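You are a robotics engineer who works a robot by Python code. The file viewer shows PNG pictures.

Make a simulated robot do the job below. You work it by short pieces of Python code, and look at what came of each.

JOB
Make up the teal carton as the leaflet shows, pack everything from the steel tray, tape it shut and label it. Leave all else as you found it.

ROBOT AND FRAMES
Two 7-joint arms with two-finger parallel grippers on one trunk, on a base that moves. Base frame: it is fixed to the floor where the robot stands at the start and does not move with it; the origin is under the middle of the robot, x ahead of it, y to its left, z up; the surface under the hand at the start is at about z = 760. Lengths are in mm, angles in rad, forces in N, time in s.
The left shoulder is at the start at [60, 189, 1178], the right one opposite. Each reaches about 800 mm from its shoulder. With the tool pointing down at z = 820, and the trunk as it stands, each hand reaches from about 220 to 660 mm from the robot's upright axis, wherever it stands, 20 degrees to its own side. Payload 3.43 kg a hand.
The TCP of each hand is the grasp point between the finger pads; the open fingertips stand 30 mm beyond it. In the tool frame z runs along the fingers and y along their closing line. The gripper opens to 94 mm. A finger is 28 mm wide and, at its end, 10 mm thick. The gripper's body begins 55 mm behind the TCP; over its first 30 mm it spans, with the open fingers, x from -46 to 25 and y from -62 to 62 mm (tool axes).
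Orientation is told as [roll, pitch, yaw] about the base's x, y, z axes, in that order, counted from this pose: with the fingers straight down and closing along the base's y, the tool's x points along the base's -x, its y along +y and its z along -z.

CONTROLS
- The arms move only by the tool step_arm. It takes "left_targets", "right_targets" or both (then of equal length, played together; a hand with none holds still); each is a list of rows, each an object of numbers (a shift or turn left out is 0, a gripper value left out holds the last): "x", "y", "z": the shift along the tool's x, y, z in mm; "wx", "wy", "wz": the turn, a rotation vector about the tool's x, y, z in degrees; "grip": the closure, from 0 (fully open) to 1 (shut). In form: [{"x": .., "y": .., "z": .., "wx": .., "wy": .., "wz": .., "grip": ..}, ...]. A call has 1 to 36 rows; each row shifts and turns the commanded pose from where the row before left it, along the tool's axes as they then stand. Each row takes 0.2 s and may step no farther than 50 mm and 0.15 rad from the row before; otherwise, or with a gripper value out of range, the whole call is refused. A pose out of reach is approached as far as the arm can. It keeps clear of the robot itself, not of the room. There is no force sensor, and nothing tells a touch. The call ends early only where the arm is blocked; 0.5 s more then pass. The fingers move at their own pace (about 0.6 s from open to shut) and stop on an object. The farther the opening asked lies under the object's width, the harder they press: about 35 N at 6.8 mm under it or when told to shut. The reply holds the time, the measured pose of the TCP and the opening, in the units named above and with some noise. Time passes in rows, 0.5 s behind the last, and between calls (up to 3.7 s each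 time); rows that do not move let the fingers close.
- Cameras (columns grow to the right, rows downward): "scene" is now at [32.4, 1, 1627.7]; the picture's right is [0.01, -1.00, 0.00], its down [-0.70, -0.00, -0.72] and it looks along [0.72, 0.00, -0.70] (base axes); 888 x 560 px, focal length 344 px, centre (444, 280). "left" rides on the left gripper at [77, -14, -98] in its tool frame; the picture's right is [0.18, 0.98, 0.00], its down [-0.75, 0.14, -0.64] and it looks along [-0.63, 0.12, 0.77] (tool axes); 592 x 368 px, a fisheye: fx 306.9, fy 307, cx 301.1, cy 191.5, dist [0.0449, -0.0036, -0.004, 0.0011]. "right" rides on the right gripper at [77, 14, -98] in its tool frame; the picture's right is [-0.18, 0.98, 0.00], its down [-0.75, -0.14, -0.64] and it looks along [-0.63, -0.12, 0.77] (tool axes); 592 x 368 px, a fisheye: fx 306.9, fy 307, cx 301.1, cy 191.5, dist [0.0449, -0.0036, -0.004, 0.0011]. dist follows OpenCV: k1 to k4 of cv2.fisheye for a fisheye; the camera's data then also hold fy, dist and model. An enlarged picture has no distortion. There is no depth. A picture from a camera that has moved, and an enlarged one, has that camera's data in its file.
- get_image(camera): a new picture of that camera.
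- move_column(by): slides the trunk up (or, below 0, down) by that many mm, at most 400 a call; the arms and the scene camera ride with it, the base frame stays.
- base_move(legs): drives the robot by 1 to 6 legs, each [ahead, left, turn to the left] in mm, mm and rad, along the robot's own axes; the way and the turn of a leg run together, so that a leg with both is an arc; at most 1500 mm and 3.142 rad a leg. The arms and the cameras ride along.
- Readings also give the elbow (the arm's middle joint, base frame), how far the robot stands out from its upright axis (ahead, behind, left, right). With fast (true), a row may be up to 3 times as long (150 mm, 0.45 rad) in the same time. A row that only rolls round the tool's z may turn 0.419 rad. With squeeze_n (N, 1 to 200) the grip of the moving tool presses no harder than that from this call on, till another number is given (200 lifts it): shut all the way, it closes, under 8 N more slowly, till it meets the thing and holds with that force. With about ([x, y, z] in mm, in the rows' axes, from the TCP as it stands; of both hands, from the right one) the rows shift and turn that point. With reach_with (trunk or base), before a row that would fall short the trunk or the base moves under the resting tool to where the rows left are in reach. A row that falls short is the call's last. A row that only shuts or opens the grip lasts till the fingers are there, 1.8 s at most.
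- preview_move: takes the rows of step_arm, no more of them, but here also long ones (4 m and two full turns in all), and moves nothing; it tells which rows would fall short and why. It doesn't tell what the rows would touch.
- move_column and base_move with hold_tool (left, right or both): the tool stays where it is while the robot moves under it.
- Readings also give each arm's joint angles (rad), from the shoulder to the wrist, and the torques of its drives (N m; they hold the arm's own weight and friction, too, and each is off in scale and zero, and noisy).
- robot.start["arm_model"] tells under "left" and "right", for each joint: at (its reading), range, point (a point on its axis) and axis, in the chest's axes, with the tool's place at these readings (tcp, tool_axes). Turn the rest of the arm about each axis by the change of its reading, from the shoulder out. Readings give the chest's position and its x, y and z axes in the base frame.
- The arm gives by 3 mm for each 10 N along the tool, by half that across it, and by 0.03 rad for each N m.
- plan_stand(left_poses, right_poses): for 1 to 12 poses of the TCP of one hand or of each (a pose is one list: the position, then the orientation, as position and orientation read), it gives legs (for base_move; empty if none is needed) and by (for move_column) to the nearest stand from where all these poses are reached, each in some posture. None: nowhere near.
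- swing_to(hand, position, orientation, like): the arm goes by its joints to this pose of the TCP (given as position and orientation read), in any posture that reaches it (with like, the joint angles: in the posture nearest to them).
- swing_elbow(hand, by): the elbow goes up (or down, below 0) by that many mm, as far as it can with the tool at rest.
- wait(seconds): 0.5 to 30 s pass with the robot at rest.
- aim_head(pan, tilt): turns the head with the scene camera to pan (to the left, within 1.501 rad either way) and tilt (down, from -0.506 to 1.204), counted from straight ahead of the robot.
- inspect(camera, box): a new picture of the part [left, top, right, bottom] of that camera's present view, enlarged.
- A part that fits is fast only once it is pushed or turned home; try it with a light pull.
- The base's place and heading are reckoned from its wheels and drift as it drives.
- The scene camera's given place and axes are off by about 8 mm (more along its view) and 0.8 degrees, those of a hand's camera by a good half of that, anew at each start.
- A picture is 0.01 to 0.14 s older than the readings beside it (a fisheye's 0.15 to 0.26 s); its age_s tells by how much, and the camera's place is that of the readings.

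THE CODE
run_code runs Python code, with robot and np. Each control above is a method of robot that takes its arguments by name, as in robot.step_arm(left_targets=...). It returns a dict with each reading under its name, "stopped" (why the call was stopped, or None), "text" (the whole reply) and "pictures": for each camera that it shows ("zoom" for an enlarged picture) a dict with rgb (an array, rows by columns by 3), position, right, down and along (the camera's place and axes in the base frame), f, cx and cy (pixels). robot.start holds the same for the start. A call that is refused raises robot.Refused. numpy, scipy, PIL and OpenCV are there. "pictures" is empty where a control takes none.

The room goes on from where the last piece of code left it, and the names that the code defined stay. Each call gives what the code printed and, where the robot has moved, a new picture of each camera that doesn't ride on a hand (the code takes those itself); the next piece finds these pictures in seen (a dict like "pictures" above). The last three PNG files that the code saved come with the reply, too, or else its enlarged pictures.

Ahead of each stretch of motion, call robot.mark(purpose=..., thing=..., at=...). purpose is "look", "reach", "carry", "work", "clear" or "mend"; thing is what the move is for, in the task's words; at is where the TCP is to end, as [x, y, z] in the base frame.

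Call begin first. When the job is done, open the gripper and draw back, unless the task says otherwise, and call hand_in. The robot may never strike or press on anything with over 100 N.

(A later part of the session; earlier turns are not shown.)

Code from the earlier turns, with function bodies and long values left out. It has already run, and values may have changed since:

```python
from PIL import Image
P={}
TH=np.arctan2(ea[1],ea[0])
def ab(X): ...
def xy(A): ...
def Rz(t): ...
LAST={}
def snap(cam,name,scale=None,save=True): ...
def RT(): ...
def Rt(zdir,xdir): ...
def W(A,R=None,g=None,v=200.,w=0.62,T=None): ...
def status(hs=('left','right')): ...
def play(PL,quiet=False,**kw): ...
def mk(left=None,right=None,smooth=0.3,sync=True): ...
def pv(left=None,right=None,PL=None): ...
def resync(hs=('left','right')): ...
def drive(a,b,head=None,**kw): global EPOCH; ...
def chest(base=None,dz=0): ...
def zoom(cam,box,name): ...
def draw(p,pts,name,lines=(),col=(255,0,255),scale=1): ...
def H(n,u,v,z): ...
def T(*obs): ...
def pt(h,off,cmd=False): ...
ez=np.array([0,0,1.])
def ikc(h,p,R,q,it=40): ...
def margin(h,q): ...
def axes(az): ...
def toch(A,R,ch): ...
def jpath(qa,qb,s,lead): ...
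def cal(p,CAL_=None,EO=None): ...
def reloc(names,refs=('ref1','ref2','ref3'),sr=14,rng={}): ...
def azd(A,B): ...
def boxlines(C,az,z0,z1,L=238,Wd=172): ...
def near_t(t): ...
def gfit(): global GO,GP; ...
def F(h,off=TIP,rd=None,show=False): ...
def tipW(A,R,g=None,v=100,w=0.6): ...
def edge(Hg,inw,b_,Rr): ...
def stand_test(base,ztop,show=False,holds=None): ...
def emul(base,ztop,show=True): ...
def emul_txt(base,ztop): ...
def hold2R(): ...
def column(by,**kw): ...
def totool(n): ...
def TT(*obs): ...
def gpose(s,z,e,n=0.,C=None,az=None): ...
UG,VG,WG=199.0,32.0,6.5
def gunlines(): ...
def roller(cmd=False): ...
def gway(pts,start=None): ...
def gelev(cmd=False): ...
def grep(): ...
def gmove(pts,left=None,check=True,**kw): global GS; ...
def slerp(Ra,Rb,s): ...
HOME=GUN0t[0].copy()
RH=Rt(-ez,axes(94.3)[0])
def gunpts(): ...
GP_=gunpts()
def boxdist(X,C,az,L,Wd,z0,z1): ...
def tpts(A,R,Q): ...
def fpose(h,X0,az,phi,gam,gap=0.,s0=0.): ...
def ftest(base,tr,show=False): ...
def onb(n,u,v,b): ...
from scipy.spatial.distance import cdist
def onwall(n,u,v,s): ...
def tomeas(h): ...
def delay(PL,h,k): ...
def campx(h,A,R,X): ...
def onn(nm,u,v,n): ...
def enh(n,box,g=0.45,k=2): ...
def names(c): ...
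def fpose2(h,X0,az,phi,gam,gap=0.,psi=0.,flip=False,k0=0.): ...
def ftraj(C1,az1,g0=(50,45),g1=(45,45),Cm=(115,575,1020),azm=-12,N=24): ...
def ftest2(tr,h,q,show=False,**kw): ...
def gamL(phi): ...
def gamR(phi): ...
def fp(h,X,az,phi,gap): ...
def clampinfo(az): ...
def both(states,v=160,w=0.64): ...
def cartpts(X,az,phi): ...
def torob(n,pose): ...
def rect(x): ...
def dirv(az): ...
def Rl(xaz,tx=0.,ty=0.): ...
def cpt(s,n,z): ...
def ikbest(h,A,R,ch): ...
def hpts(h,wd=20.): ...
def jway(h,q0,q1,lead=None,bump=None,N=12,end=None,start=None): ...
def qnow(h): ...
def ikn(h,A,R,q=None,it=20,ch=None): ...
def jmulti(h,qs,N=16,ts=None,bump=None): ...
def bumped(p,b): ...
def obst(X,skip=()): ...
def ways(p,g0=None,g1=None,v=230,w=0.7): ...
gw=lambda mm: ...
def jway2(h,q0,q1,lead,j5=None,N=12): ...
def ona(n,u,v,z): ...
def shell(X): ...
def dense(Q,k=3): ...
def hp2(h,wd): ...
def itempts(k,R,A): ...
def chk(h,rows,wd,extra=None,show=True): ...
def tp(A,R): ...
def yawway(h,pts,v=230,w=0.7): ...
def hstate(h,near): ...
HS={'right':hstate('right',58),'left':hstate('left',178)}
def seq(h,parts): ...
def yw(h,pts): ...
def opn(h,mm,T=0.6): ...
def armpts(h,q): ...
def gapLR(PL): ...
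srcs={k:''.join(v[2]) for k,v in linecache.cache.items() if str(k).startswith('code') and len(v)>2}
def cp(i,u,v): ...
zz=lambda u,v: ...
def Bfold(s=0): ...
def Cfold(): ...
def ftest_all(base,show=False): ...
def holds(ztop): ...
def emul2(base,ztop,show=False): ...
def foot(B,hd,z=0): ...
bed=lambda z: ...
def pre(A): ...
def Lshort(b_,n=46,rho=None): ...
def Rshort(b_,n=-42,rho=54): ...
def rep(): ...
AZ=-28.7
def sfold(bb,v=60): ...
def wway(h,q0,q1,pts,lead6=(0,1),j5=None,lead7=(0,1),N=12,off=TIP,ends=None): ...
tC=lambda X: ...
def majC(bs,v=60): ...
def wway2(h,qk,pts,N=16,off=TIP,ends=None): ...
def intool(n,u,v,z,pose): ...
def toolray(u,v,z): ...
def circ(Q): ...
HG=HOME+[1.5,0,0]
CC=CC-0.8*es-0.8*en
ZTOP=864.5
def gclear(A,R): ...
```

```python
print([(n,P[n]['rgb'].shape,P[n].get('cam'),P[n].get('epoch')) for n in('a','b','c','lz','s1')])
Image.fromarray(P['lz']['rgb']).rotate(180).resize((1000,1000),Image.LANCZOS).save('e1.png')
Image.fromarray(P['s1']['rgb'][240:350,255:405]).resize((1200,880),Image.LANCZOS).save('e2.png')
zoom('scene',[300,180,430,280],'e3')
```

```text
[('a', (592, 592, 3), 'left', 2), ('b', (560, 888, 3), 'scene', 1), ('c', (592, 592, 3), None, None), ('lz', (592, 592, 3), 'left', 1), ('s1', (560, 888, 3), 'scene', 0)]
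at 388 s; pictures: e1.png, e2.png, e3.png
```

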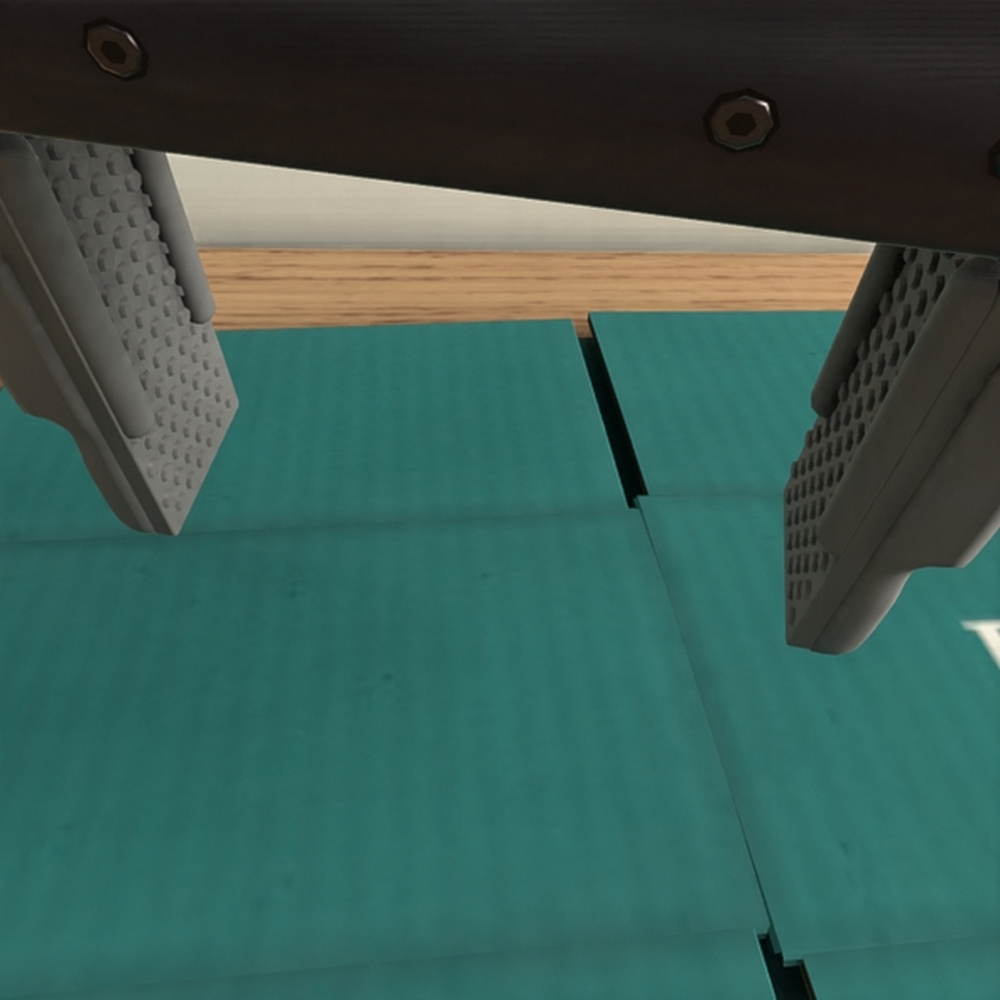

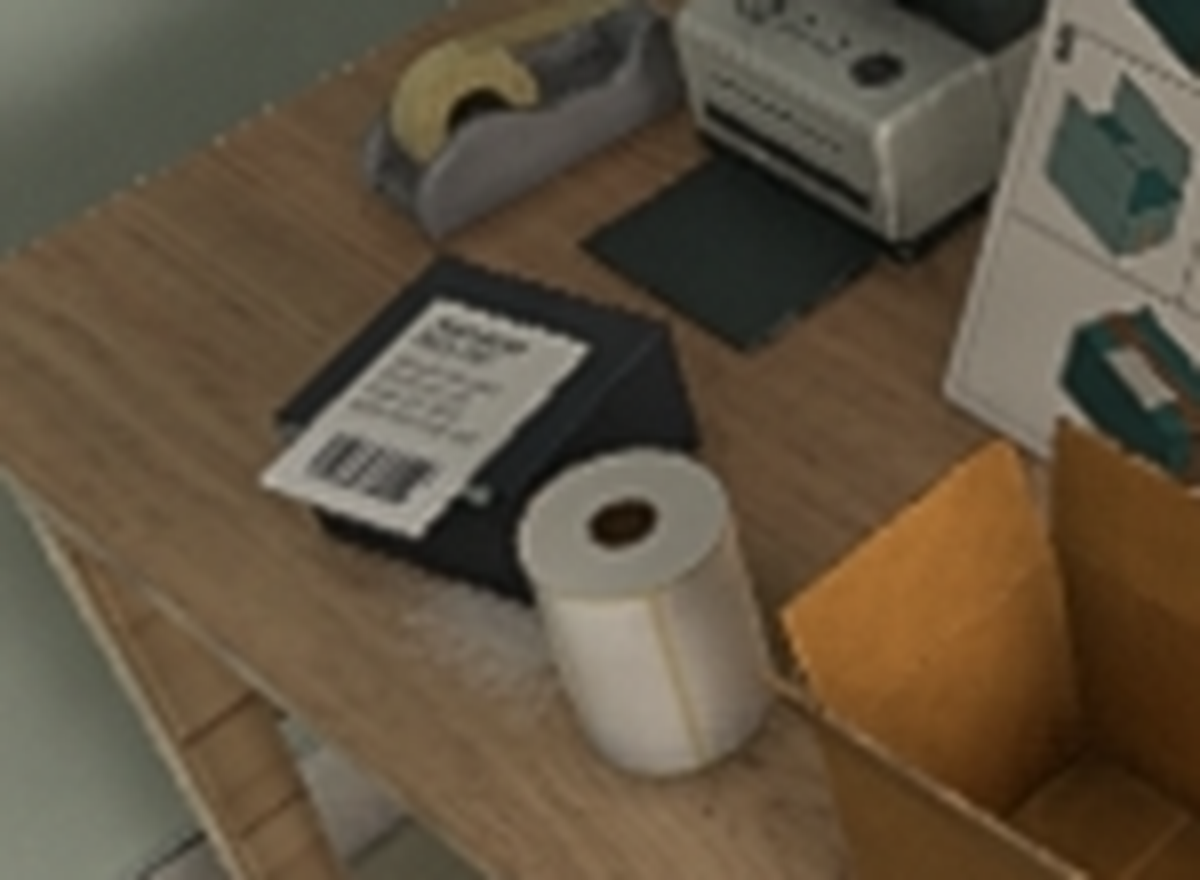

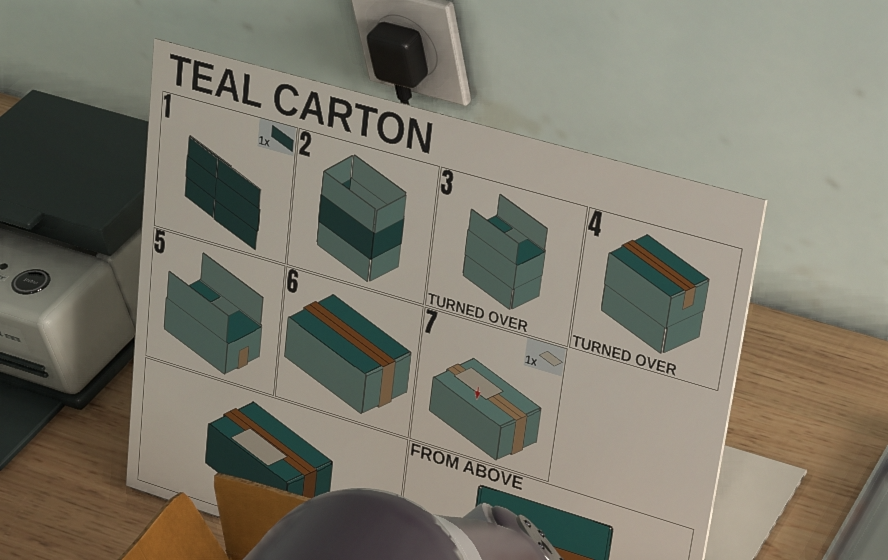

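```python
e2=lambda u,v:('s1',255+(u+.5)/8-.5,240+(v+.5)/8-.5)
LB={}
for nm,a_,b_ in[('TL',(384,70),(436,297)),('TR',(674,95),(590,342)),('BR',(460,450),(418,540)),('BL',(150,421),(260,483)),('barR',(566,366),(482,494)),('dispFL',(146,312),(277,415)),('dispBR',(803,32),(665,322)),('footFL',(277,497),(325,532))]:
    X,e=T(('d2',*a_),e2(*b_)); LB[nm]=X; print(nm,X.round(1),e)
print('roll top',T(('d1',589,316),e2(622,522)),'foot',H('d2',277,497,761),H('d1',632,247,761),'roll foot',H('d1',672,523,761))
print(azd(LB['BL'],LB['TL']),azd(LB['BR'],LB['TR']),azd(LB['BR'],LB['BL']))
print('s1 cam',ab(cal(P['s1'])['position']),'now',ab(cal(P['d2'])['position']))
print('brown',H('d1',764,352,935),T(('d1',764,352),e2(783,612)),T(('d1',753,398),e2(770,680)))
```

```text
TL [ 138.5 1409.4  843.1] [2.6, 2.6]
TR [ 178.2 1369.9  810.6] [2.6, 2.6]
BR [  57.8 1320.8  824.5] [0.8, 0.8]
BL [  39.7 1400.9  819.6] [1.4, 1.4]
barR [  81.4 1304.7  838.9] [2.7, 2.7]
dispFL [  68.6 1433.9  814.4] [1.9, 1.9]
dispBR [ 185.7 1318.8  846.5] [2.3, 2.3]
footFL [  68.8 1435.9  740.6] [2.4, 2.4]
roll top (array([ 101.9, 1243.2,  847.2]), [2.0, 2.0]) foot [  58.6 1412.2  761. ] [ 191.5 1328.3  761. ] roll foot [  63.3 1201.3  761. ]
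(5.0, 99.2) (22.2, 130.0) (102.7, 82.1)
s1 cam [-263.5  540.3 1627.8] now [-367.9  461.2 1715.2]
brown [  64.5 1086.4  935. ] (array([  79.3, 1109.7,  909.6]), [2.3, 2.3]) (array([  54.4, 1090.1,  915.3]), [1.0, 1.0])
at 388 s; pictures: none, as the robot has not moved
```

```python
def height(n,foot,top):
    f0=H(n,*foot,761); zs=np.arange(770,900,.5); d=[np.linalg.norm(H(n,*top,z)[:2]-f0[:2]) for z in zs]; i=int(np.argmin(d)); return f0.round(1),zs[i],round(d[i],1)
print(height('d1',(632,247),(580,143)),height('d1',(299,392),(229,292)),height('d2',(277,497),(146,312)))
for z in(826,832,838):
    Q={k:H('d2',*uv,z) for k,uv in dict(TL=(384,70),TR=(674,95),BR=(460,450),BL=(150,421),barR=(562,378),barL=(156,342)).items()}
    print(z,{k:v[:2].round(0).tolist() for k,v in Q.items()},azd(Q['BL'],Q['TL']),azd(Q['BR'],Q['TR']),azd(Q['BR'],Q['BL']),azd(Q['TR'],Q['TL']))
```

```text
(array([ 191.5, 1328.3,  761. ]), np.float64(834.5), np.float64(1.1)) (array([  58.6, 1412.2,  761. ]), np.float64(833.0), np.float64(0.7)) (array([  58.6, 1412.2,  761. ]), np.float64(832.0), np.float64(0.4))
826 {'TL': [147.0, 1424.0], 'TR': [167.0, 1351.0], 'BR': [57.0, 1318.0], 'BL': [36.0, 1392.0], 'barR': [83.0, 1312.0], 'barL': [55.0, 1409.0]} (16.2, 115.1) (16.5, 115.3) (105.6, 76.7) (105.8, 76.2)
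832 {'TL': [143.0, 1418.0], 'TR': [164.0, 1345.0], 'BR': [54.0, 1312.0], 'BL': [33.0, 1386.0], 'barR': [80.0, 1306.0], 'barL': [53.0, 1403.0]} (16.2, 114.3) (16.5, 114.5) (105.6, 76.2) (105.8, 75.7)
838 {'TL': [140.0, 1411.0], 'TR': [160.0, 1339.0], 'BR': [51.0, 1307.0], 'BL': [31.0, 1380.0], 'barR': [77.0, 1300.0], 'barL': [50.0, 1396.0]} (16.2, 113.5) (16.5, 113.7) (105.6, 75.7) (105.8, 75.2)
at 388 s; pictures: none, as the robot has not moved
```

```python
LE=np.array([43.,1348,833]); LAZ=16.3
def Rh(az,tau=0.,side=1):
    "fingers toward az, tipped down by tau, closing line upright; camera on the left (side=1)"
    d,l=axes(az); return Rt(np.cos(np.radians(tau))*d-np.sin(np.radians(tau))*ez,side*l)
def lab_poses(side=1,n=41):
    d=dirv(LAZ); R=Rh(LAZ,0,side); Rp=Rh(AZ,10,side)
    L=[(tp(LE-45*d,R),R),(tp(LE+17*d,R),R),(tp(LE-40*d+50*ez,R),R),(tp([-20,1150,960],Rh(5,5,side)),Rh(5,5,side)),(tp([-10,850,965],Rh(-15,8,side)),Rh(-15,8,side)),(tp(cpt(-50,n,ZTOP+55),Rp),Rp),(tp(cpt(-40,n,ZTOP+17),Rp),Rp),(tp(cpt(-120,n,ZTOP+35),Rp),Rp)]
    Rr=Rl(AZ+360,0,0); Rr2=Rl(AZ+270,0,8)
    return L,[(tp(cpt(110,0,ZTOP+60),Rr),Rr),(tp(cpt(48,n,ZTOP),Rr),Rr),(tp(cpt(-52,n,ZTOP),Rr),Rr)],[(tp(cpt(48,n,ZTOP),Rr2),Rr2),(tp(cpt(-52,n,ZTOP),Rr2),Rr2)]
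def ltest(base,side=1,show=False):
    ch=chest(base); L,R1_,R2_=lab_poses(side); res=[]
    for h,ps,q in(('left',L,[0.5,1.0,0.8,1.5,0.,-1.5,1.57*side]),('right',R1_,[0,1,.5,1.3,0,.5,-2.5]),('right',R2_,[0,1,.5,1.3,0,.5,-1.2])):
        ms=[]; q=np.array(q,float); wx=[]
        for i,(A,R) in enumerate(ps):
            q,er,J=ikc(h,*toch(A,R,ch),q,50 if i==0 else 25); ms.append((margin(h,q)-[0,0,0,.2,0,0,0]).min() if er<1 else -1); wx.append(J[5][0])
            if show: print(h[0],q.round(2).tolist(),round(er,1),J[5].round(0))
        res.append((round(float(min(ms)),2),round(min(wx))))
    return res
for a_,b_,hd in[(-350,850,0),(-400,850,0),(-450,850,0),(-400,800,10),(-450,800,10),(-400,750,10),(-430,750,20),(-400,700,20)]:
    for zc in(1270,1170):
        print(a_,b_,hd,zc,[ltest((a_,b_,zc,np.radians(hd)),s) for s in(1,-1)])
```

```text
-350 850 0 1270 [[(-1.0, 93), (0.15, 455), (0.14, 484)], [(0.21, 97), (0.15, 455), (0.14, 484)]]
-350 850 0 1170 [[(-1.0, 62), (0.03, 455), (0.06, 484)], [(0.21, 97), (0.03, 455), (0.06, 484)]]
-400 850 0 1270 [[(-1.0, 145), (-1.0, 505), (-1.0, 534)], [(0.11, 147), (-1.0, 505), (-1.0, 534)]]
-400 850 0 1170 [[(-1.0, 148), (-1.0, 505), (-1.0, 534)], [(0.14, 147), (-1.0, 505), (-1.0, 534)]]
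-450 850 0 1270 [[(-1.0, 195), (-1.0, 454), (-1.0, 454)], [(0.15, 197), (-1.0, 454), (-1.0, 454)]]
-450 850 0 1170 [[(-1.0, 194), (-1.0, 555), (-1.0, 584)], [(0.19, 197), (-1.0, 555), (-1.0, 584)]]
-400 800 10 1270 [[(-1.0, 192), (0.11, 474), (0.06, 499)], [(0.16, 182), (0.11, 474), (0.06, 499)]]
-400 800 10 1170 [[(-1.0, 193), (-1.0, 474), (-1.0, 499)], [(0.23, 182), (-1.0, 474), (-1.0, 499)]]
-450 800 10 1270 [[(-1.0, 232), (-1.0, 452), (-1.0, 451)], [(0.25, 231), (-1.0, 452), (-1.0, 451)]]
-450 800 10 1170 [[(-1.0, 232), (-1.0, 523), (-1.0, 548)], [(0.3, 231), (-1.0, 523), (-1.0, 548)]]
-400 750 10 1270 [[(-1.0, 196), (0.13, 482), (0.07, 508)], [(0.09, 190), (0.13, 482), (0.07, 508)]]
-400 750 10 1170 [[(-1.0, 196), (-1.0, 482), (-1.0, 508)], [(0.14, 190), (-1.0, 482), (-1.0, 508)]]
-430 750 20 1270 [[(-1.0, 349), (0.12, 473), (0.07, 494)], [(-1.0, 366), (0.12, 473), (0.07, 494)]]
-430 750 20 1170 [[(-1.0, 239), (-1.0, 473), (-1.0, 494)], [(0.3, 238), (-1.0, 473), (-1.0, 494)]]
-400 700 20 1270 [[(-1.0, 231), (0.26, 462), (0.2, 483)], [(-1.0, 227), (0.26, 462), (0.2, 483)]]
-400 700 20 1170 [[(-1.0, 230), (0.12, 462), (0.11, 483)], [(0.22, 227), (0.12, 462), (0.11, 483)]]
at 388 s; pictures: none, as the robot has not moved
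```

```python
base=(-390,790,1220,np.radians(10))
print(ltest(base,-1,True))
ch=chest(base); L,_,_=lab_poses(1)
for seed in([0.5,1.0,0.8,1.5,0.,-1.5,-1.57],[0.5,1.0,0.8,1.5,0.,-1.5,1.57]):
    q=np.array(seed)
    for i,(A,R) in enumerate(L):
        q,er,J=ikc('left',*toch(A,R,ch),q,80 if i==0 else 25); print(q.round(2).tolist(),round(er,1))
    print()
print(qnow('left'),qnow('right'))
```

```text
l [0.94, 1.63, 0.45, 1.05, -0.83, -1.57, 1.58] 0.0 [ 245.  444. -387.]
l [0.81, 1.71, 0.35, 0.91, -0.71, -1.44, 1.68] 0.0 [ 307.  450. -387.]
l [0.93, 1.4, 0.57, 1.19, -0.82, -1.58, 1.56] 0.0 [ 250.  444. -337.]
l [0.73, 0.88, 0.99, 1.69, -0.84, -1.77, 1.25] 0.0 [ 194.  311. -240.]
l [-0.7, 0.69, 1.23, 1.67, 0.27, -1.87, 1.69] 0.0 [ 174.   91. -222.]
l [-0.85, 1.02, 0.84, 1.16, 0.17, -1.28, 1.55] 0.0 [ 286.  -68. -260.]
l [-0.84, 1.19, 0.79, 1.01, 0.17, -1.25, 1.55] 0.0 [ 294.  -75. -298.]
l [-0.89, 0.97, 1.02, 1.22, 0.21, -1.47, 1.59] 0.0 [ 232.  -25. -280.]
r [0.3, 1.15, 0.06, 1.09, -0.0, 0.85, -2.76] 0.0 [ 566. -345.  -60.]
r [0.17, 1.14, 0.14, 1.23, -0.0, 0.63, -2.64] 0.0 [ 543. -274. -120.]
r [0.06, 0.91, 0.3, 1.6, -0.0, 0.34, -2.52] 0.0 [ 465. -212. -120.]
r [0.2, 1.27, 0.05, 1.08, 0.08, 0.87, -1.16] 0.0 [ 569. -295. -123.]
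r [0.1, 1.0, 0.22, 1.51, 0.15, 0.54, -1.13] 0.0 [ 491. -232. -123.]
[(0.14, 174), (0.11, 465), (0.09, 491)]
[0.94, 1.54, 0.71, 0.82, -0.83, -1.52, -1.51] 0.0
[0.81, 1.64, 0.57, 0.71, -0.72, -1.4, -1.42] 0.0
[0.93, 1.29, 0.84, 0.95, -0.82, -1.53, -1.53] 0.0
[0.73, 0.73, 1.23, 1.52, -0.83, -1.71, -1.82] 0.0
[-0.7, 0.63, 1.31, 1.62, 0.27, -1.84, -1.46] 0.0
[-0.85, 0.99, 0.91, 1.11, 0.18, -1.26, -1.59] 0.0
[-0.84, 1.17, 0.85, 0.96, 0.17, -1.23, -1.6] 0.0
[-0.89, 0.95, 1.07, 1.18, 0.21, -1.46, -1.56] 0.0

[0.94, 1.91, -0.16, 1.46, -0.83, -1.61, 2.98] 336.2
[0.81, 1.95, -0.18, 1.27, -0.71, -1.49, 2.98] 360.6
[0.93, 1.74, -0.14, 1.65, -0.82, -1.64, 2.98] 330.5
[0.74, 1.52, -0.09, 2.36, -0.89, -1.92, 2.98] 246.5
[-0.34, 1.65, 0.02, 2.35, -0.51, -1.99, 2.98] 391.7
[-0.85, 1.53, -0.2, 1.87, 0.19, -1.45, 2.98] 350.5
[-0.84, 1.61, -0.13, 1.66, 0.17, -1.4, 2.98] 346.9
[-0.89, 1.46, 0.07, 1.89, 0.21, -1.67, 2.98] 359.1

[-0.   1.3  0.5  0.6  0.7  0.9 -1.4] [-0.9  1.   0.8  1.6  0.2 -1.8 -0.5]
at 388 s; pictures: none, as the robot has not moved
```

```python
BL=np.array([-390.,790,0]); HDL=10.
B0=ab([*LAST['robot x, y, heading'][:2],0]); hd0=np.degrees(LAST['robot x, y, heading'][2]-TH); dy=hd0-HDL
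pre=lambda A:B0+Rz(np.radians(dy))@(np.array(A,float)-BL)
# right
q0=qnow('right'); A0,Rr0=tomeas('right'); Ah=HG+[0,0,70]; qh=ikn('right',Ah,RH,[0.62,1.22,0.13,1.4,0,0.39,1.27])
lead=[(.08,.85),(.1,1),(0,.9),(.1,1),(0,.6),(.2,1),(0,1)]
rp=bumped(jway('right',q0,qh,lead,N=16,start=A0),[(0,[0,0,0]),(.13,[0,0,70]),(.35,[0,0,110]),(.55,[0,0,110]),(.8,[0,0,70]),(1,[0,0,0])]); rp[-1]=(Ah,RH)
for A,R in rp: print('R',A.round(0),(A+RT().T@R@np.array([UG,VG,WG])).round(0),gclear(A,R)[:3])
# left
Al,Rl0=tomeas('left'); A1=Al+[0,0,30]; q1,_,_=ikc('left',*toch(A1,Rl0,chest()),qnow('left'),8)
Rtr=Rh(LAZ+dy,0,1); ttr=pre(LE-75*dirv(LAZ)+[0,0,45]); Atr=tp(ttr,Rtr); qtr=ikn('left',Atr,Rtr,[0.94,1.5,0.7,0.9,-0.83,-1.52,-1.51],30); print(ttr,qtr.round(2).tolist())
t1=A1+30*(RT().T@Rl0)[:,2]
qx=q1*0.6+qtr*0.4; qx[4]=0; qx[5]=0.12; qy=q1*0.45+qtr*0.55; qy[4]=0; qy[5]=-0.35
lp,qs=wway2('left',[(0,q1),(.38,qx),(.55,qy),(1,qtr)],[(0,t1),(.2,t1+[-50,20,60]),(.5,[-45,860,985]),(.8,[-105,990,940]),(1,ttr)],N=16,ends=(Atr,Rtr))
for (A,R),q in zip(lp,qs): X=tpts(A,R,hp2('left',30)); print('L',(A+30*(RT().T@R)[:,2]).round(0),obst(X,skip=('teal',)),round(boxdist(X,CC,AZ,244,175,761,865)),q.round(2).tolist())
```

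```text
R [ -78.  724. 1064.] [-21. 712. 870.] (52, 96, 294)
R [ -40.  722. 1110.] [  0. 726. 912.] (57, 136, 288)
R [  14.  707. 1133.] [ 40. 729. 935.] (57, 157, 264)
R [  69.  687. 1127.] [ 67. 709. 927.] (48, 152, 234)
R [ 120.  658. 1115.] [ 87. 681. 917.] (37, 141, 211)
R [ 167.  621. 1099.] [103. 651. 910.] (26, 130, 191)
R [ 206.  575. 1077.] [117. 620. 902.] (15, 119, 165)
R [ 238.  522. 1057.] [130. 588. 900.] (11, 115, 149)
R [ 260.  465. 1037.] [142. 555. 901.] (9, 113, 141)
R [ 273.  403. 1012.] [155. 520. 898.] (4, 108, 141)
R [276. 338. 989.] [171. 484. 899.] (4, 108, 134)
R [269. 274. 969.] [186. 445. 902.] (14, 103, 130)
R [252. 213. 951.] [202. 402. 904.] (57, 100, 141)
R [233. 179. 926.] [212. 377. 896.] (81, 92, 148)
R [208. 185. 896.] [206. 386. 881.] (69, 81, 136)
R [175. 193. 866.] [193. 394. 860.] (60, 70, 129)
[-138.  1047.5  878. ] [1.01, 1.54, 0.76, 0.84, -0.9, -1.56, -1.56]
L [ 79. 707. 912.] (57, 'brown') 37 [-0.07, 1.01, 0.58, 0.9, 0.57, 0.8, -1.4]
L [ 63. 714. 931.] (81, 'brown') 59 [-0.1, 0.86, 0.61, 1.07, 0.46, 0.67, -1.41]
L [ 48. 720. 949.] (99, 'brown') 82 [-0.13, 0.73, 0.62, 1.24, 0.35, 0.53, -1.42]
L [ 30. 744. 958.] (81, 'brown') 98 [-0.11, 0.64, 0.63, 1.38, 0.23, 0.4, -1.43]
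L [ 11. 773. 965.] (59, 'brown') 114 [-0.07, 0.58, 0.64, 1.5, 0.12, 0.26, -1.44]
L [ -8. 802. 972.] (47, 'brown') 137 [-0.01, 0.52, 0.65, 1.61, 0.01, 0.13, -1.46]
L [-26. 831. 978.] (55, 'brown') 164 [0.07, 0.47, 0.67, 1.72, 0.0, -0.04, -1.47]
L [-45. 860. 985.] (67, 'brown') 191 [0.16, 0.43, 0.69, 1.81, 0.0, -0.21, -1.48]
L [-58. 887. 976.] (68, 'brown') 207 [0.23, 0.46, 0.73, 1.82, -0.03, -0.38, -1.49]
L [-70. 914. 966.] (72, 'brown') 228 [0.34, 0.5, 0.77, 1.81, -0.15, -0.55, -1.5]
L [-82. 941. 957.] (80, 'brown') 251 [0.46, 0.55, 0.83, 1.76, -0.28, -0.72, -1.51]
L [-95. 968. 948.] (90, 'brown') 275 [0.59, 0.63, 0.88, 1.68, -0.4, -0.89, -1.52]
L [-107.  994.  936.] (101, 'brown') 295 [0.72, 0.74, 0.94, 1.55, -0.53, -1.06, -1.53]
L [-117. 1012.  917.] (112, 'brown') 306 [0.83, 0.92, 0.98, 1.35, -0.65, -1.23, -1.54]
L [-128. 1030.  897.] (127, 'brown') 321 [0.93, 1.17, 0.95, 1.1, -0.78, -1.39, -1.55]
L [-138. 1048.  878.] (141, 'brown') 343 [1.01, 1.54, 0.76, 0.84, -0.9, -1.56, -1.56]
at 388 s; pictures: none, as the robot has not moved
```

```python
RO=[UG,VG,WG]; r0=pt('right',RO,True); rh=tpts(Ah,RH,np.array([RO]))[0]
qk=[(s,jpath(q0,qh,s,lead)) for s in np.linspace(0,1,21)]
rp,qs=wway2('right',qk,[(0,r0),(.1,r0+[-4,-4,62]),(.25,[25,635,925]),(.5,[95,530,935]),(.75,[165,425,925]),(.9,rh+[-3,4,35]),(1,rh)],N=20,off=RO,ends=(Ah,RH))
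for (A,R),q in list(zip(rp,qs)): print('R',A.round(0),gclear(A,R)[:3],q.round(2).tolist())
lw=[W(A1,Rl0,v=70)]+ways(lp,1,gw(30),v=220,w=0.65)
PLr=mk(right=ways(rp,v=220,w=0.62))['right']; PLl=mk(left=lw)['left']
PL=delay({'left':PLl,'right':PLr},'right',4)
print([int(cdist(tpts(ab(a[0]),a[1],hp2('left',20)),np.vstack([tpts(ab(b[0]),b[1],GP_),tpts(ab(b[0]),b[1],hp2('right',26))])).min()) for a,b in zip(PL['left'],PL['right'])]); pv(PL=PL)
```

```text
R [ -67.  700. 1053.] (24, 88, 279) [-0.81, 0.91, 0.76, 1.75, 0.16, -1.84, -0.43]
R [ -53.  688. 1089.] (33, 119, 290) [-0.77, 0.79, 0.74, 1.87, 0.14, -1.84, -0.34]
R [ -25.  668. 1103.] (29, 129, 282) [-0.68, 0.75, 0.72, 1.93, 0.13, -1.84, -0.25]
R [   2.  645. 1116.] (36, 140, 275) [-0.6, 0.72, 0.7, 1.99, 0.11, -1.84, -0.16]
R [  38.  629. 1126.] (45, 149, 268) [-0.5, 0.65, 0.64, 2.04, 0.1, -1.7, -0.07]
R [  77.  602. 1125.] (45, 149, 255) [-0.39, 0.62, 0.59, 2.07, 0.09, -1.56, 0.02]
R [ 113.  571. 1120.] (45, 149, 239) [-0.28, 0.6, 0.54, 2.08, 0.07, -1.43, 0.11]
R [ 145.  535. 1113.] (45, 149, 225) [-0.17, 0.6, 0.5, 2.07, 0.06, -1.29, 0.2]
R [ 174.  496. 1103.] (45, 149, 213) [-0.06, 0.6, 0.46, 2.06, 0.04, -1.15, 0.29]
R [ 198.  455. 1091.] (46, 150, 207) [0.04, 0.62, 0.41, 2.03, 0.03, -1.01, 0.37]
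R [ 218.  413. 1073.] (42, 146, 199) [0.14, 0.66, 0.38, 1.98, 0.01, -0.87, 0.46]
R [ 232.  371. 1054.] (39, 142, 190) [0.23, 0.71, 0.34, 1.93, -0.0, -0.73, 0.55]
R [ 239.  328. 1034.] (39, 139, 180) [0.32, 0.76, 0.31, 1.87, -0.0, -0.59, 0.64]
R [ 241.  288. 1013.] (43, 135, 171) [0.4, 0.81, 0.28, 1.81, -0.0, -0.45, 0.73]
R [239. 250. 993.] (49, 126, 166) [0.48, 0.87, 0.25, 1.75, -0.0, -0.31, 0.82]
R [232. 229. 965.] (47, 112, 157) [0.52, 0.95, 0.22, 1.67, -0.0, -0.17, 0.91]
R [222. 212. 940.] (51, 101, 150) [0.56, 1.03, 0.19, 1.59, -0.0, -0.03, 1.0]
R [210. 198. 917.] (57, 92, 144) [0.59, 1.11, 0.16, 1.52, -0.0, 0.1, 1.09]
R [193. 194. 890.] (58, 80, 136) [0.61, 1.2, 0.15, 1.43, -0.0, 0.24, 1.17]
R [175. 193. 866.] (60, 70, 129) [0.62, 1.28, 0.14, 1.34, -0.0, 0.38, 1.26]
[23, 19, 19, 15, 8, 11, 2, 13, 49, 108, 158, 212, 276, 328, 371, 410, 445, 477, 508, 538, 565, 586, 601, 617, 629, 639, 648, 658, 666, 670, 673, 675]
rows 32 every row is in reach
at 388 s; pictures: scene
```

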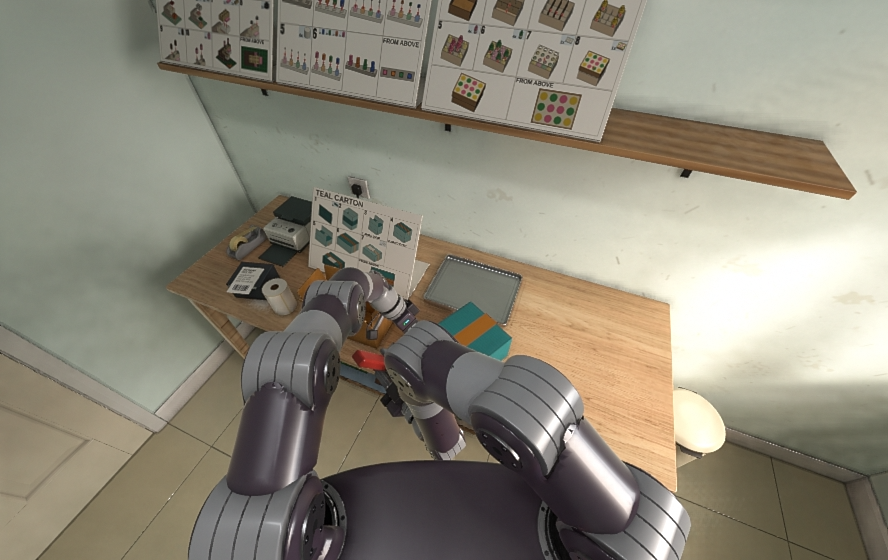

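```python
for k in(4,6,8):
    PL=delay({'left':PLl,'right':PLr},'left',k)
    print(k,[int(cdist(tpts(ab(a[0]),a[1],hp2('left',20)),np.vstack([tpts(ab(b[0]),b[1],GP_),tpts(ab(b[0]),b[1],hp2('right',26))])).min()) for a,b in zip(PL['left'],PL['right'])][:16])
PL=delay({'left':PLl,'right':PLr},'left',6); pv(PL=PL)
```

```text
4 [23, 28, 30, 32, 36, 44, 55, 59, 76, 102, 135, 178, 221, 269, 317, 361]
6 [23, 28, 30, 32, 37, 42, 54, 64, 73, 88, 111, 139, 169, 207, 250, 299]
8 [23, 28, 30, 32, 37, 42, 54, 69, 79, 90, 103, 123, 148, 173, 199, 235]
rows 28 every row is in reach
at 388 s; pictures: scene
```

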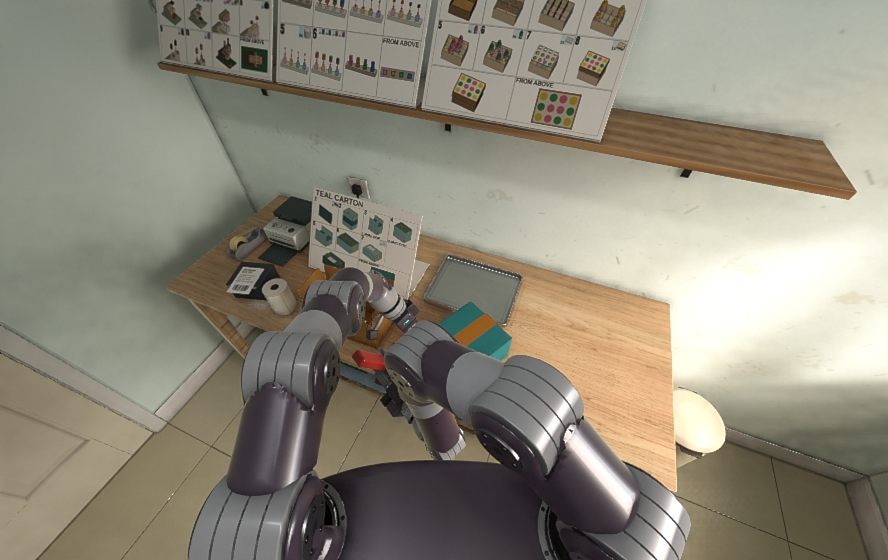

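```python
zoom('left',[160,0,400,12],'l97z'); Image.fromarray((255*(P['l97z']['rgb']/255.)**0.5).astype(np.uint8)).resize((900,900)).save('l97z.png')
```

```text
at 388 s; pictures: l97z.png
```

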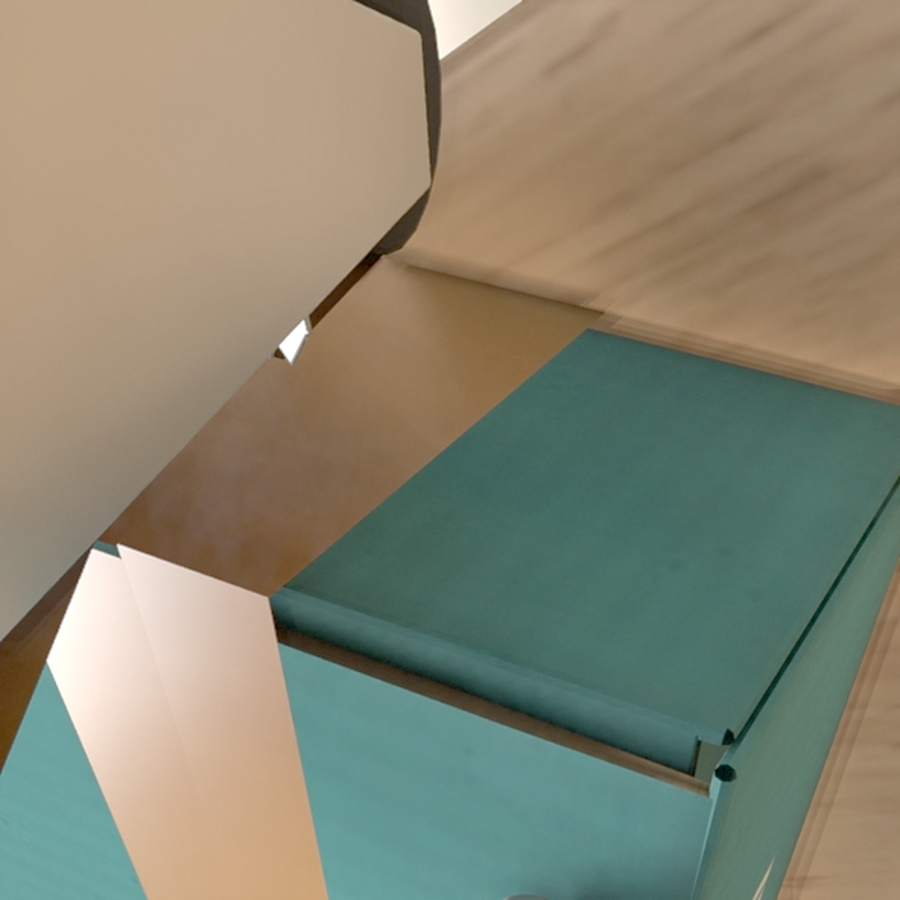

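```python
rr=seq('right',[(ways(rp,v=220,w=0.62)+[W(HG+[0,0,22],RH,v=110),W(HG+[0,0,0.3],RH,v=50)],0.3)])
PL=delay({'left':PLl,'right':rr},'left',5); pv(PL=PL)
robot.mark(purpose='carry',thing='tape gun back to its place',at=[float(v) for v in xy(HG)])
play(PL); print(F('right'))
snap('right','r98',save=False); snap('right','r98',save=False); zoom('scene',[395,275,640,430],'z98')
gl=[np.array([xy(x) for x in tpts(HOME,RH,l)]) for l in gunlines()]
draw(cal(P['z98']),[],'z98',gl+boxlines(CC,AZ,761,864,244,175),scale=1.4)
zoom('scene',[345,235,430,300],'e4')
```

```text
rows 32 every row is in reach
L [-164.3 1032.8  878.4] err [ 0.2 -0.7  0.4] rot [ 0.  -0.1  0.2] w 30.3 q [1.02, 1.45, 1.02, 0.57, -0.91, -1.51, -1.49] tq [-0.41, -13.12, -4.46, -2.38, 0.16, -1.31, 0.03]
R [173.2 192.7 797.4] err [-1.9 -0.1  0.7] rot [-0.  -0.2  0.1] w 26.3 q [0.62, 1.46, 0.17, 1.15, 0.01, 0.35, 1.25] tq [-0.43, -13.71, -8.23, -2.61, 0.12, -0.04, -0.08]
[ 0.1 -0.2 -2.3]
at 395 s; pictures: scene, z98.png, e4.png
```

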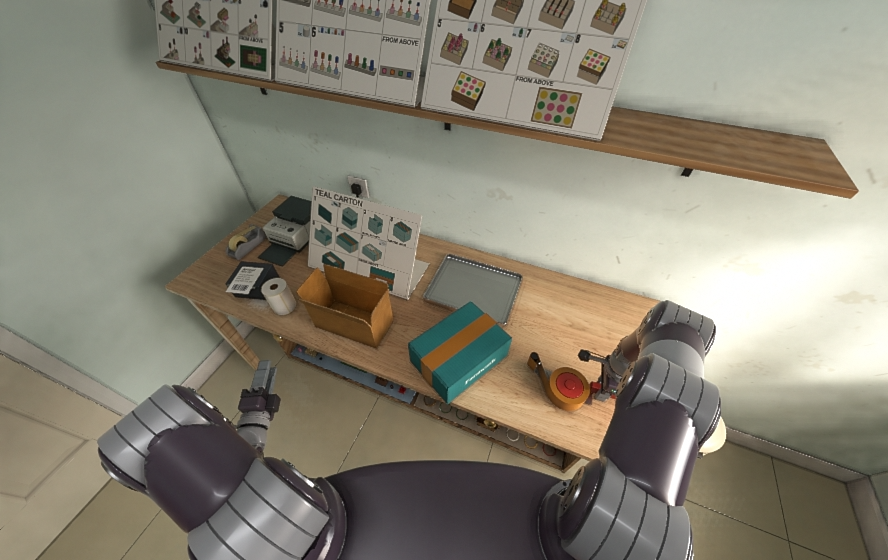

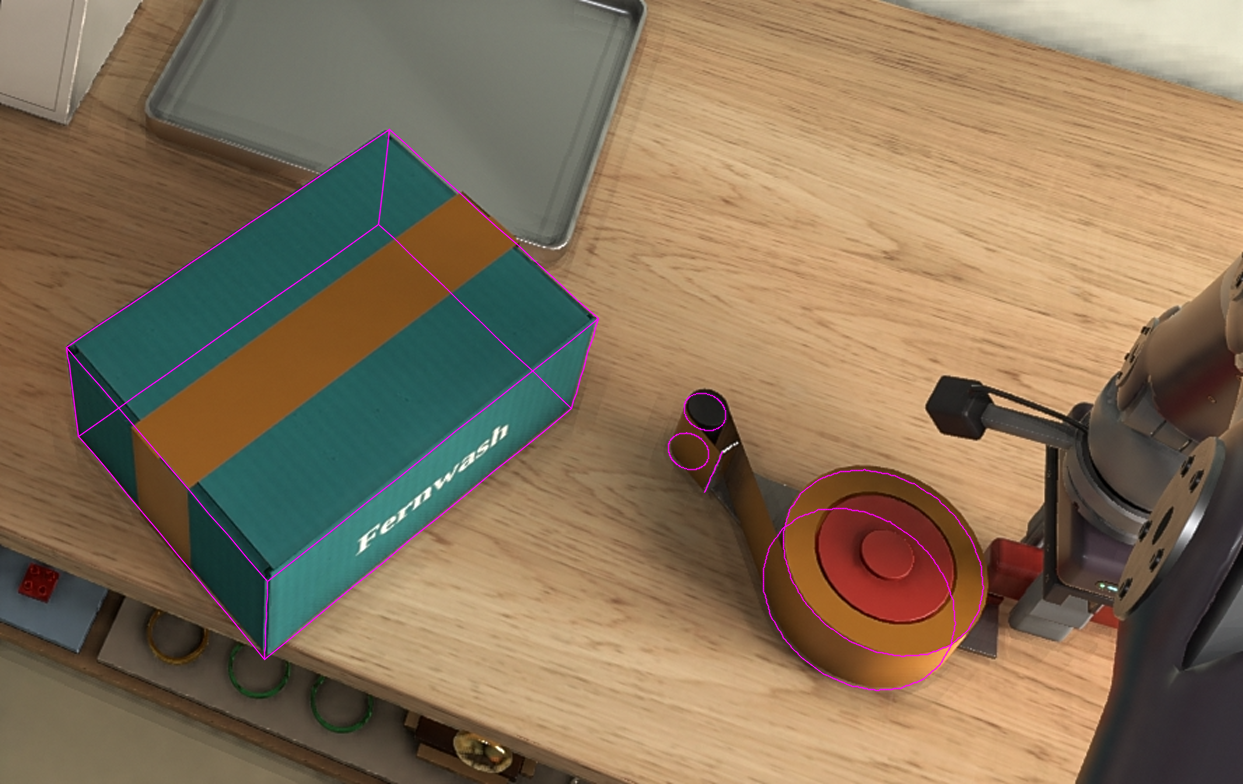

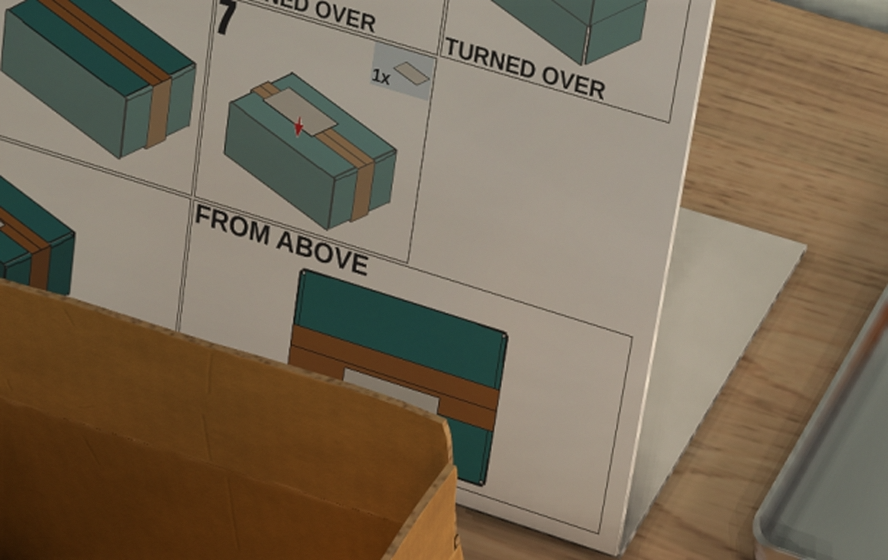

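```python
HS['right']=hstate('right',94.3); Gt=HS['right'][:3].copy(); print(HS['right'])
rr=seq('right',[(yw('right',[(Gt-[0,0,1.2],94.3,0,0,1,8),(Gt-[0,0,1.2],94.3,0,0,gw(55),2)])+[W(None,None,T=0.5)],0.0),(yw('right',[(Gt+[0,0,75],94.3,0,0,gw(55),130),(Gt+[15,30,140],125,0,0,0.6,230),([268,372,930],255,6,-7,1,230)]),0.3)])
PL={'right':rr}; pv(PL=PL)
print([obst(tpts(ab(p),R,hp2('right',30)),skip=('table','teal'))[0] for p,R,g in rr])
robot.mark(purpose='clear',thing='tape gun',at=[float(v) for v in rr[-1][0]])
play(PL)
snap('right','r99',save=False); snap('right','r99'); zoom('scene',[395,275,640,430],'z99')
draw(cal(P['z99']),[],'z99',gl+boxlines(CC,AZ,761,864,244,175),scale=1.2)
```

```text
[175.1 192.8 766.7  94.    0.    0.    1. ]
rows 29 every row is in reach
[-61, -61, -61, -61, -51, -29, -3, 19, 37, 53, 70, 80, 82, 83, 85, 86, 87, 88, 89, 90, 91, 92, 94, 95, 97, 98, 100, 102, 103]
R [263.2 369.7 959.9] err [-0.5 -0.2  0.3] rot [-0.1 -0.2 -0.2] w 0.1 q [0.26, 1.11, 0.13, 1.26, 0.11, 0.48, -1.29] tq [-0.35, -14.05, -9.44, -3.64, 0.1, -0.24, -0.05]
at 402 s; pictures: scene, r99.png, z99.png
```

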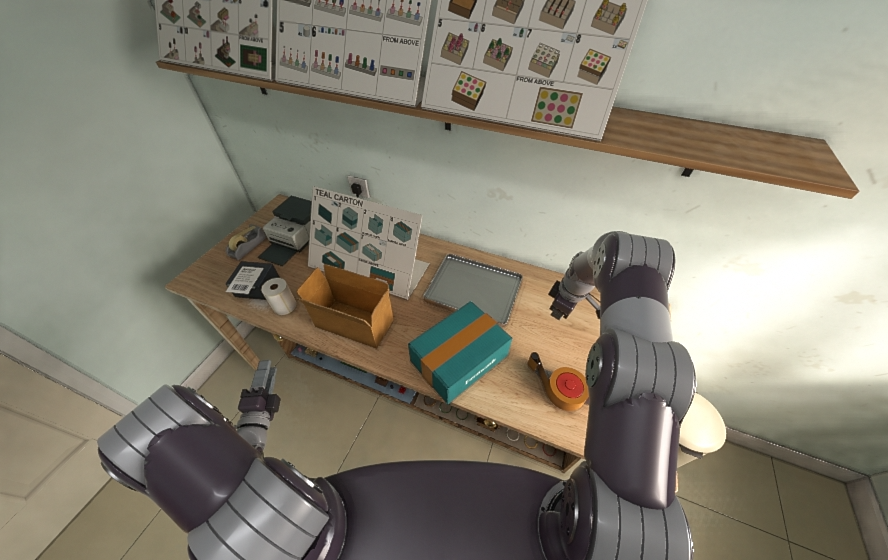

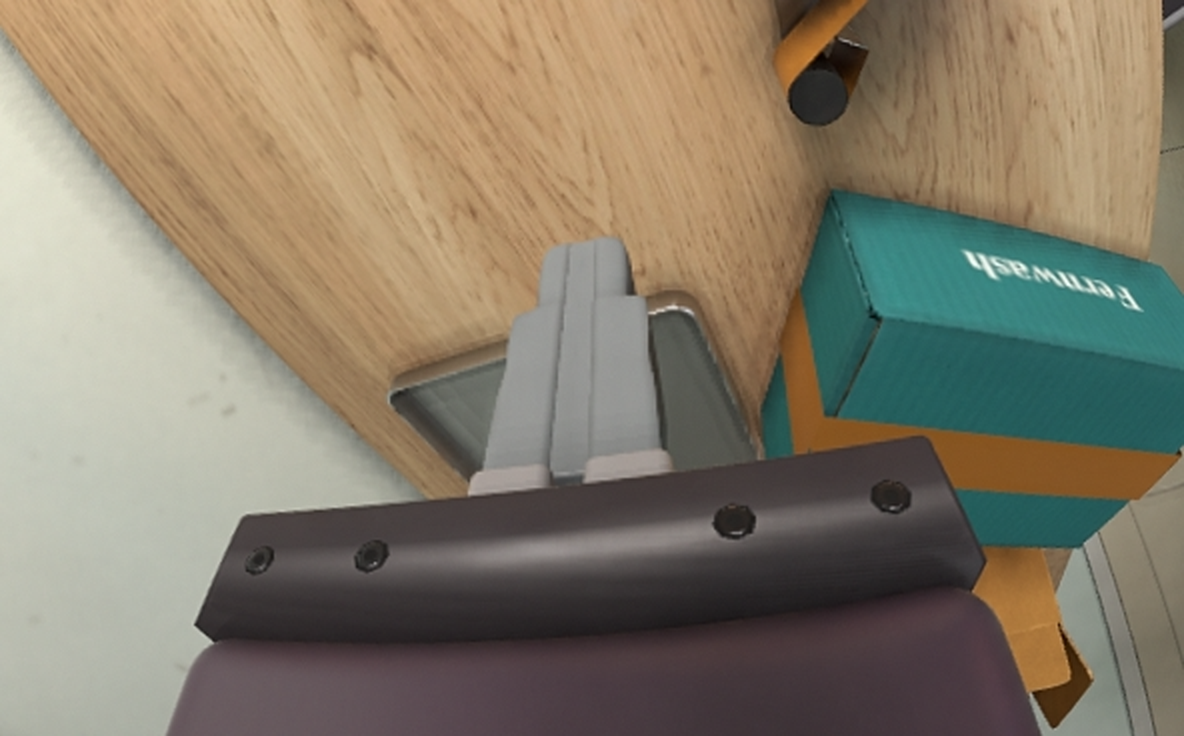

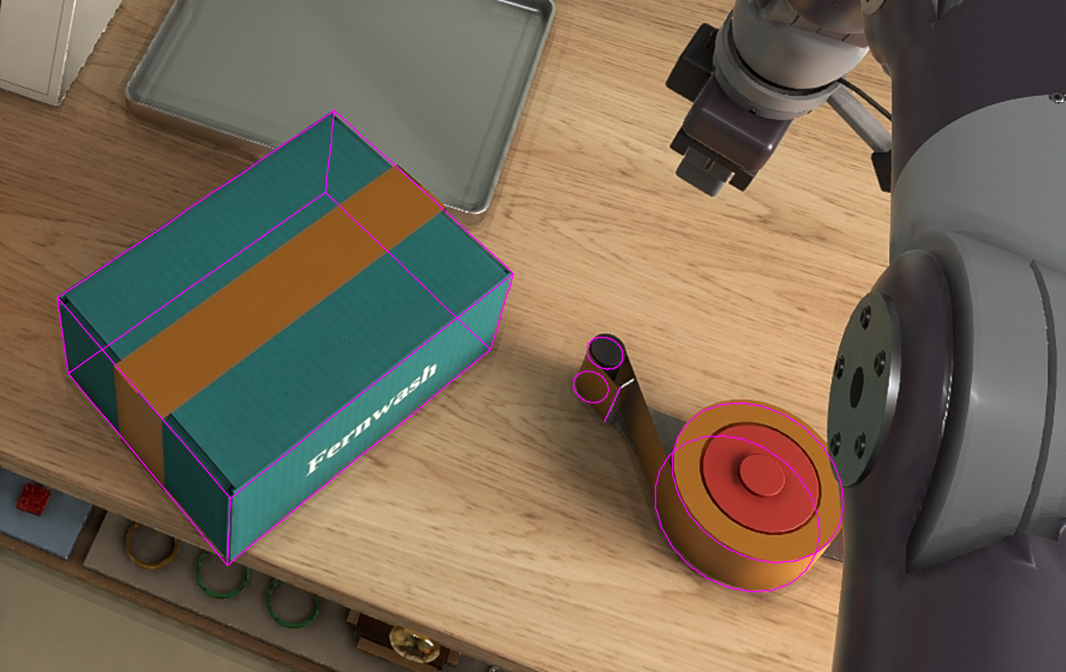

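```python
zoom('right',[370,85,460,235],'r99z')
robot.mark(purpose='reach',thing='label on the dispenser',at=[float(v) for v in xy(LE-13*dirv(LAZ))])
r=drive(BL[0],BL[1],TH+np.radians(HDL)); status()
snap('left','l100',save=False); snap('left','l100'); snap('scene','s100',save=False)
```

```text
None base [-392.7  787.6    0. ] [-190.1, 276.2, 0.417] out [615.0, 238.0, 552.0, 392.0]
L [ -64.3 1319.   877.3] err [0. 0. 0.] rot [0. 0. 0.] w 30.3 q [1.02, 1.45, 1.02, 0.57, -0.91, -1.51, -1.49] tq [-0.4, -14.0, -3.77, -1.65, 0.09, -1.38, -0.01]
R [226.  583.6 960.1] err [0. 0. 0.] rot [0. 0. 0.] w 0.1 q [0.26, 1.11, 0.13, 1.26, 0.1, 0.48, -1.28] tq [-0.24, -14.21, -9.28, -3.49, 0.05, -0.31, -0.05]
at 405 s; pictures: scene, r99z.png, l100.png
```

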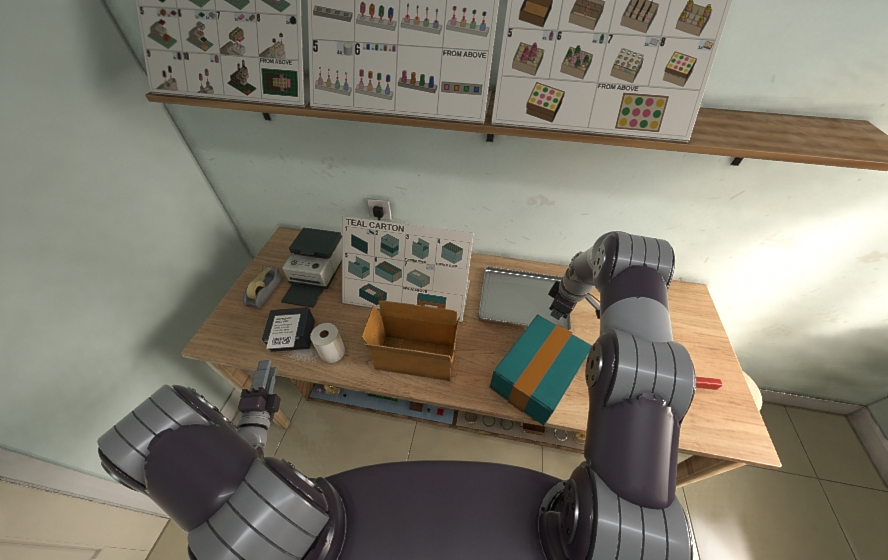

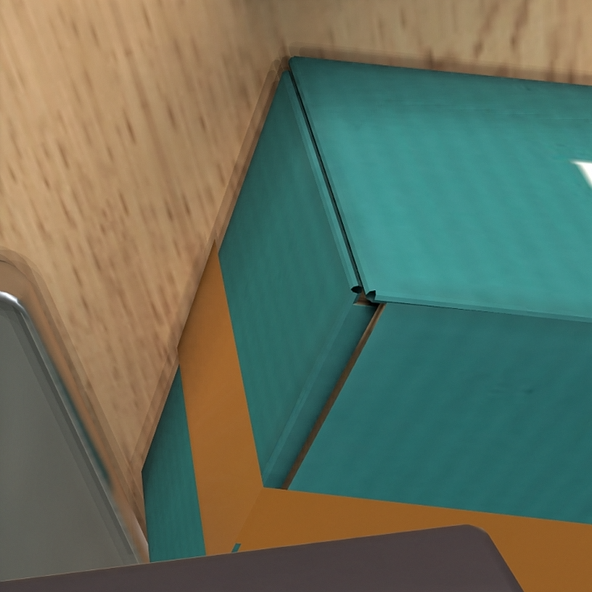

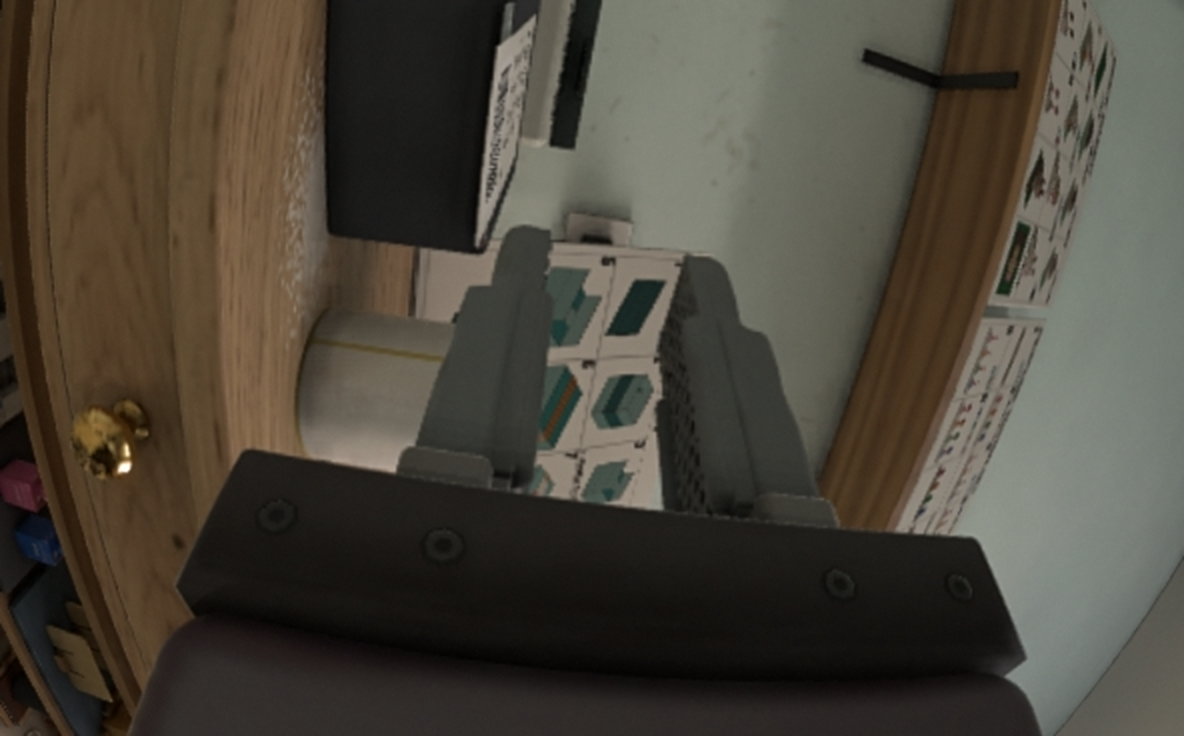

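```python
zoom('scene',[440,315,580,430],'w101'); zoom('scene',[350,340,500,420],'w102'); zoom('scene',[455,260,600,350],'w103'); reloc(['w101','w102','w103'],sr=18); resync()
print(ab([*LAST['robot x, y, heading'][:2],0]),np.degrees(LAST['robot x, y, heading'][2]-TH))
zoom('scene',[250,300,330,360],'d3'); zoom('left',[195,0,315,135],'d4')
draw(cal(P['w101']),[],'w101',boxlines(CC,AZ,761,864,244,175))
import os
for n in('w102','w103'): os.remove(n+'.png')
```

```text
80 shift [-0.8  1.1  1.5] res 0.15 at [141.4 770.7]
72 shift [0.1 0.1 1.1] res 0.15 at [168.5 753.7]
[-391.9  787.9    0. ] 10.134031806128805
at 405 s; pictures: d3.png, d4.png, w101.png
```

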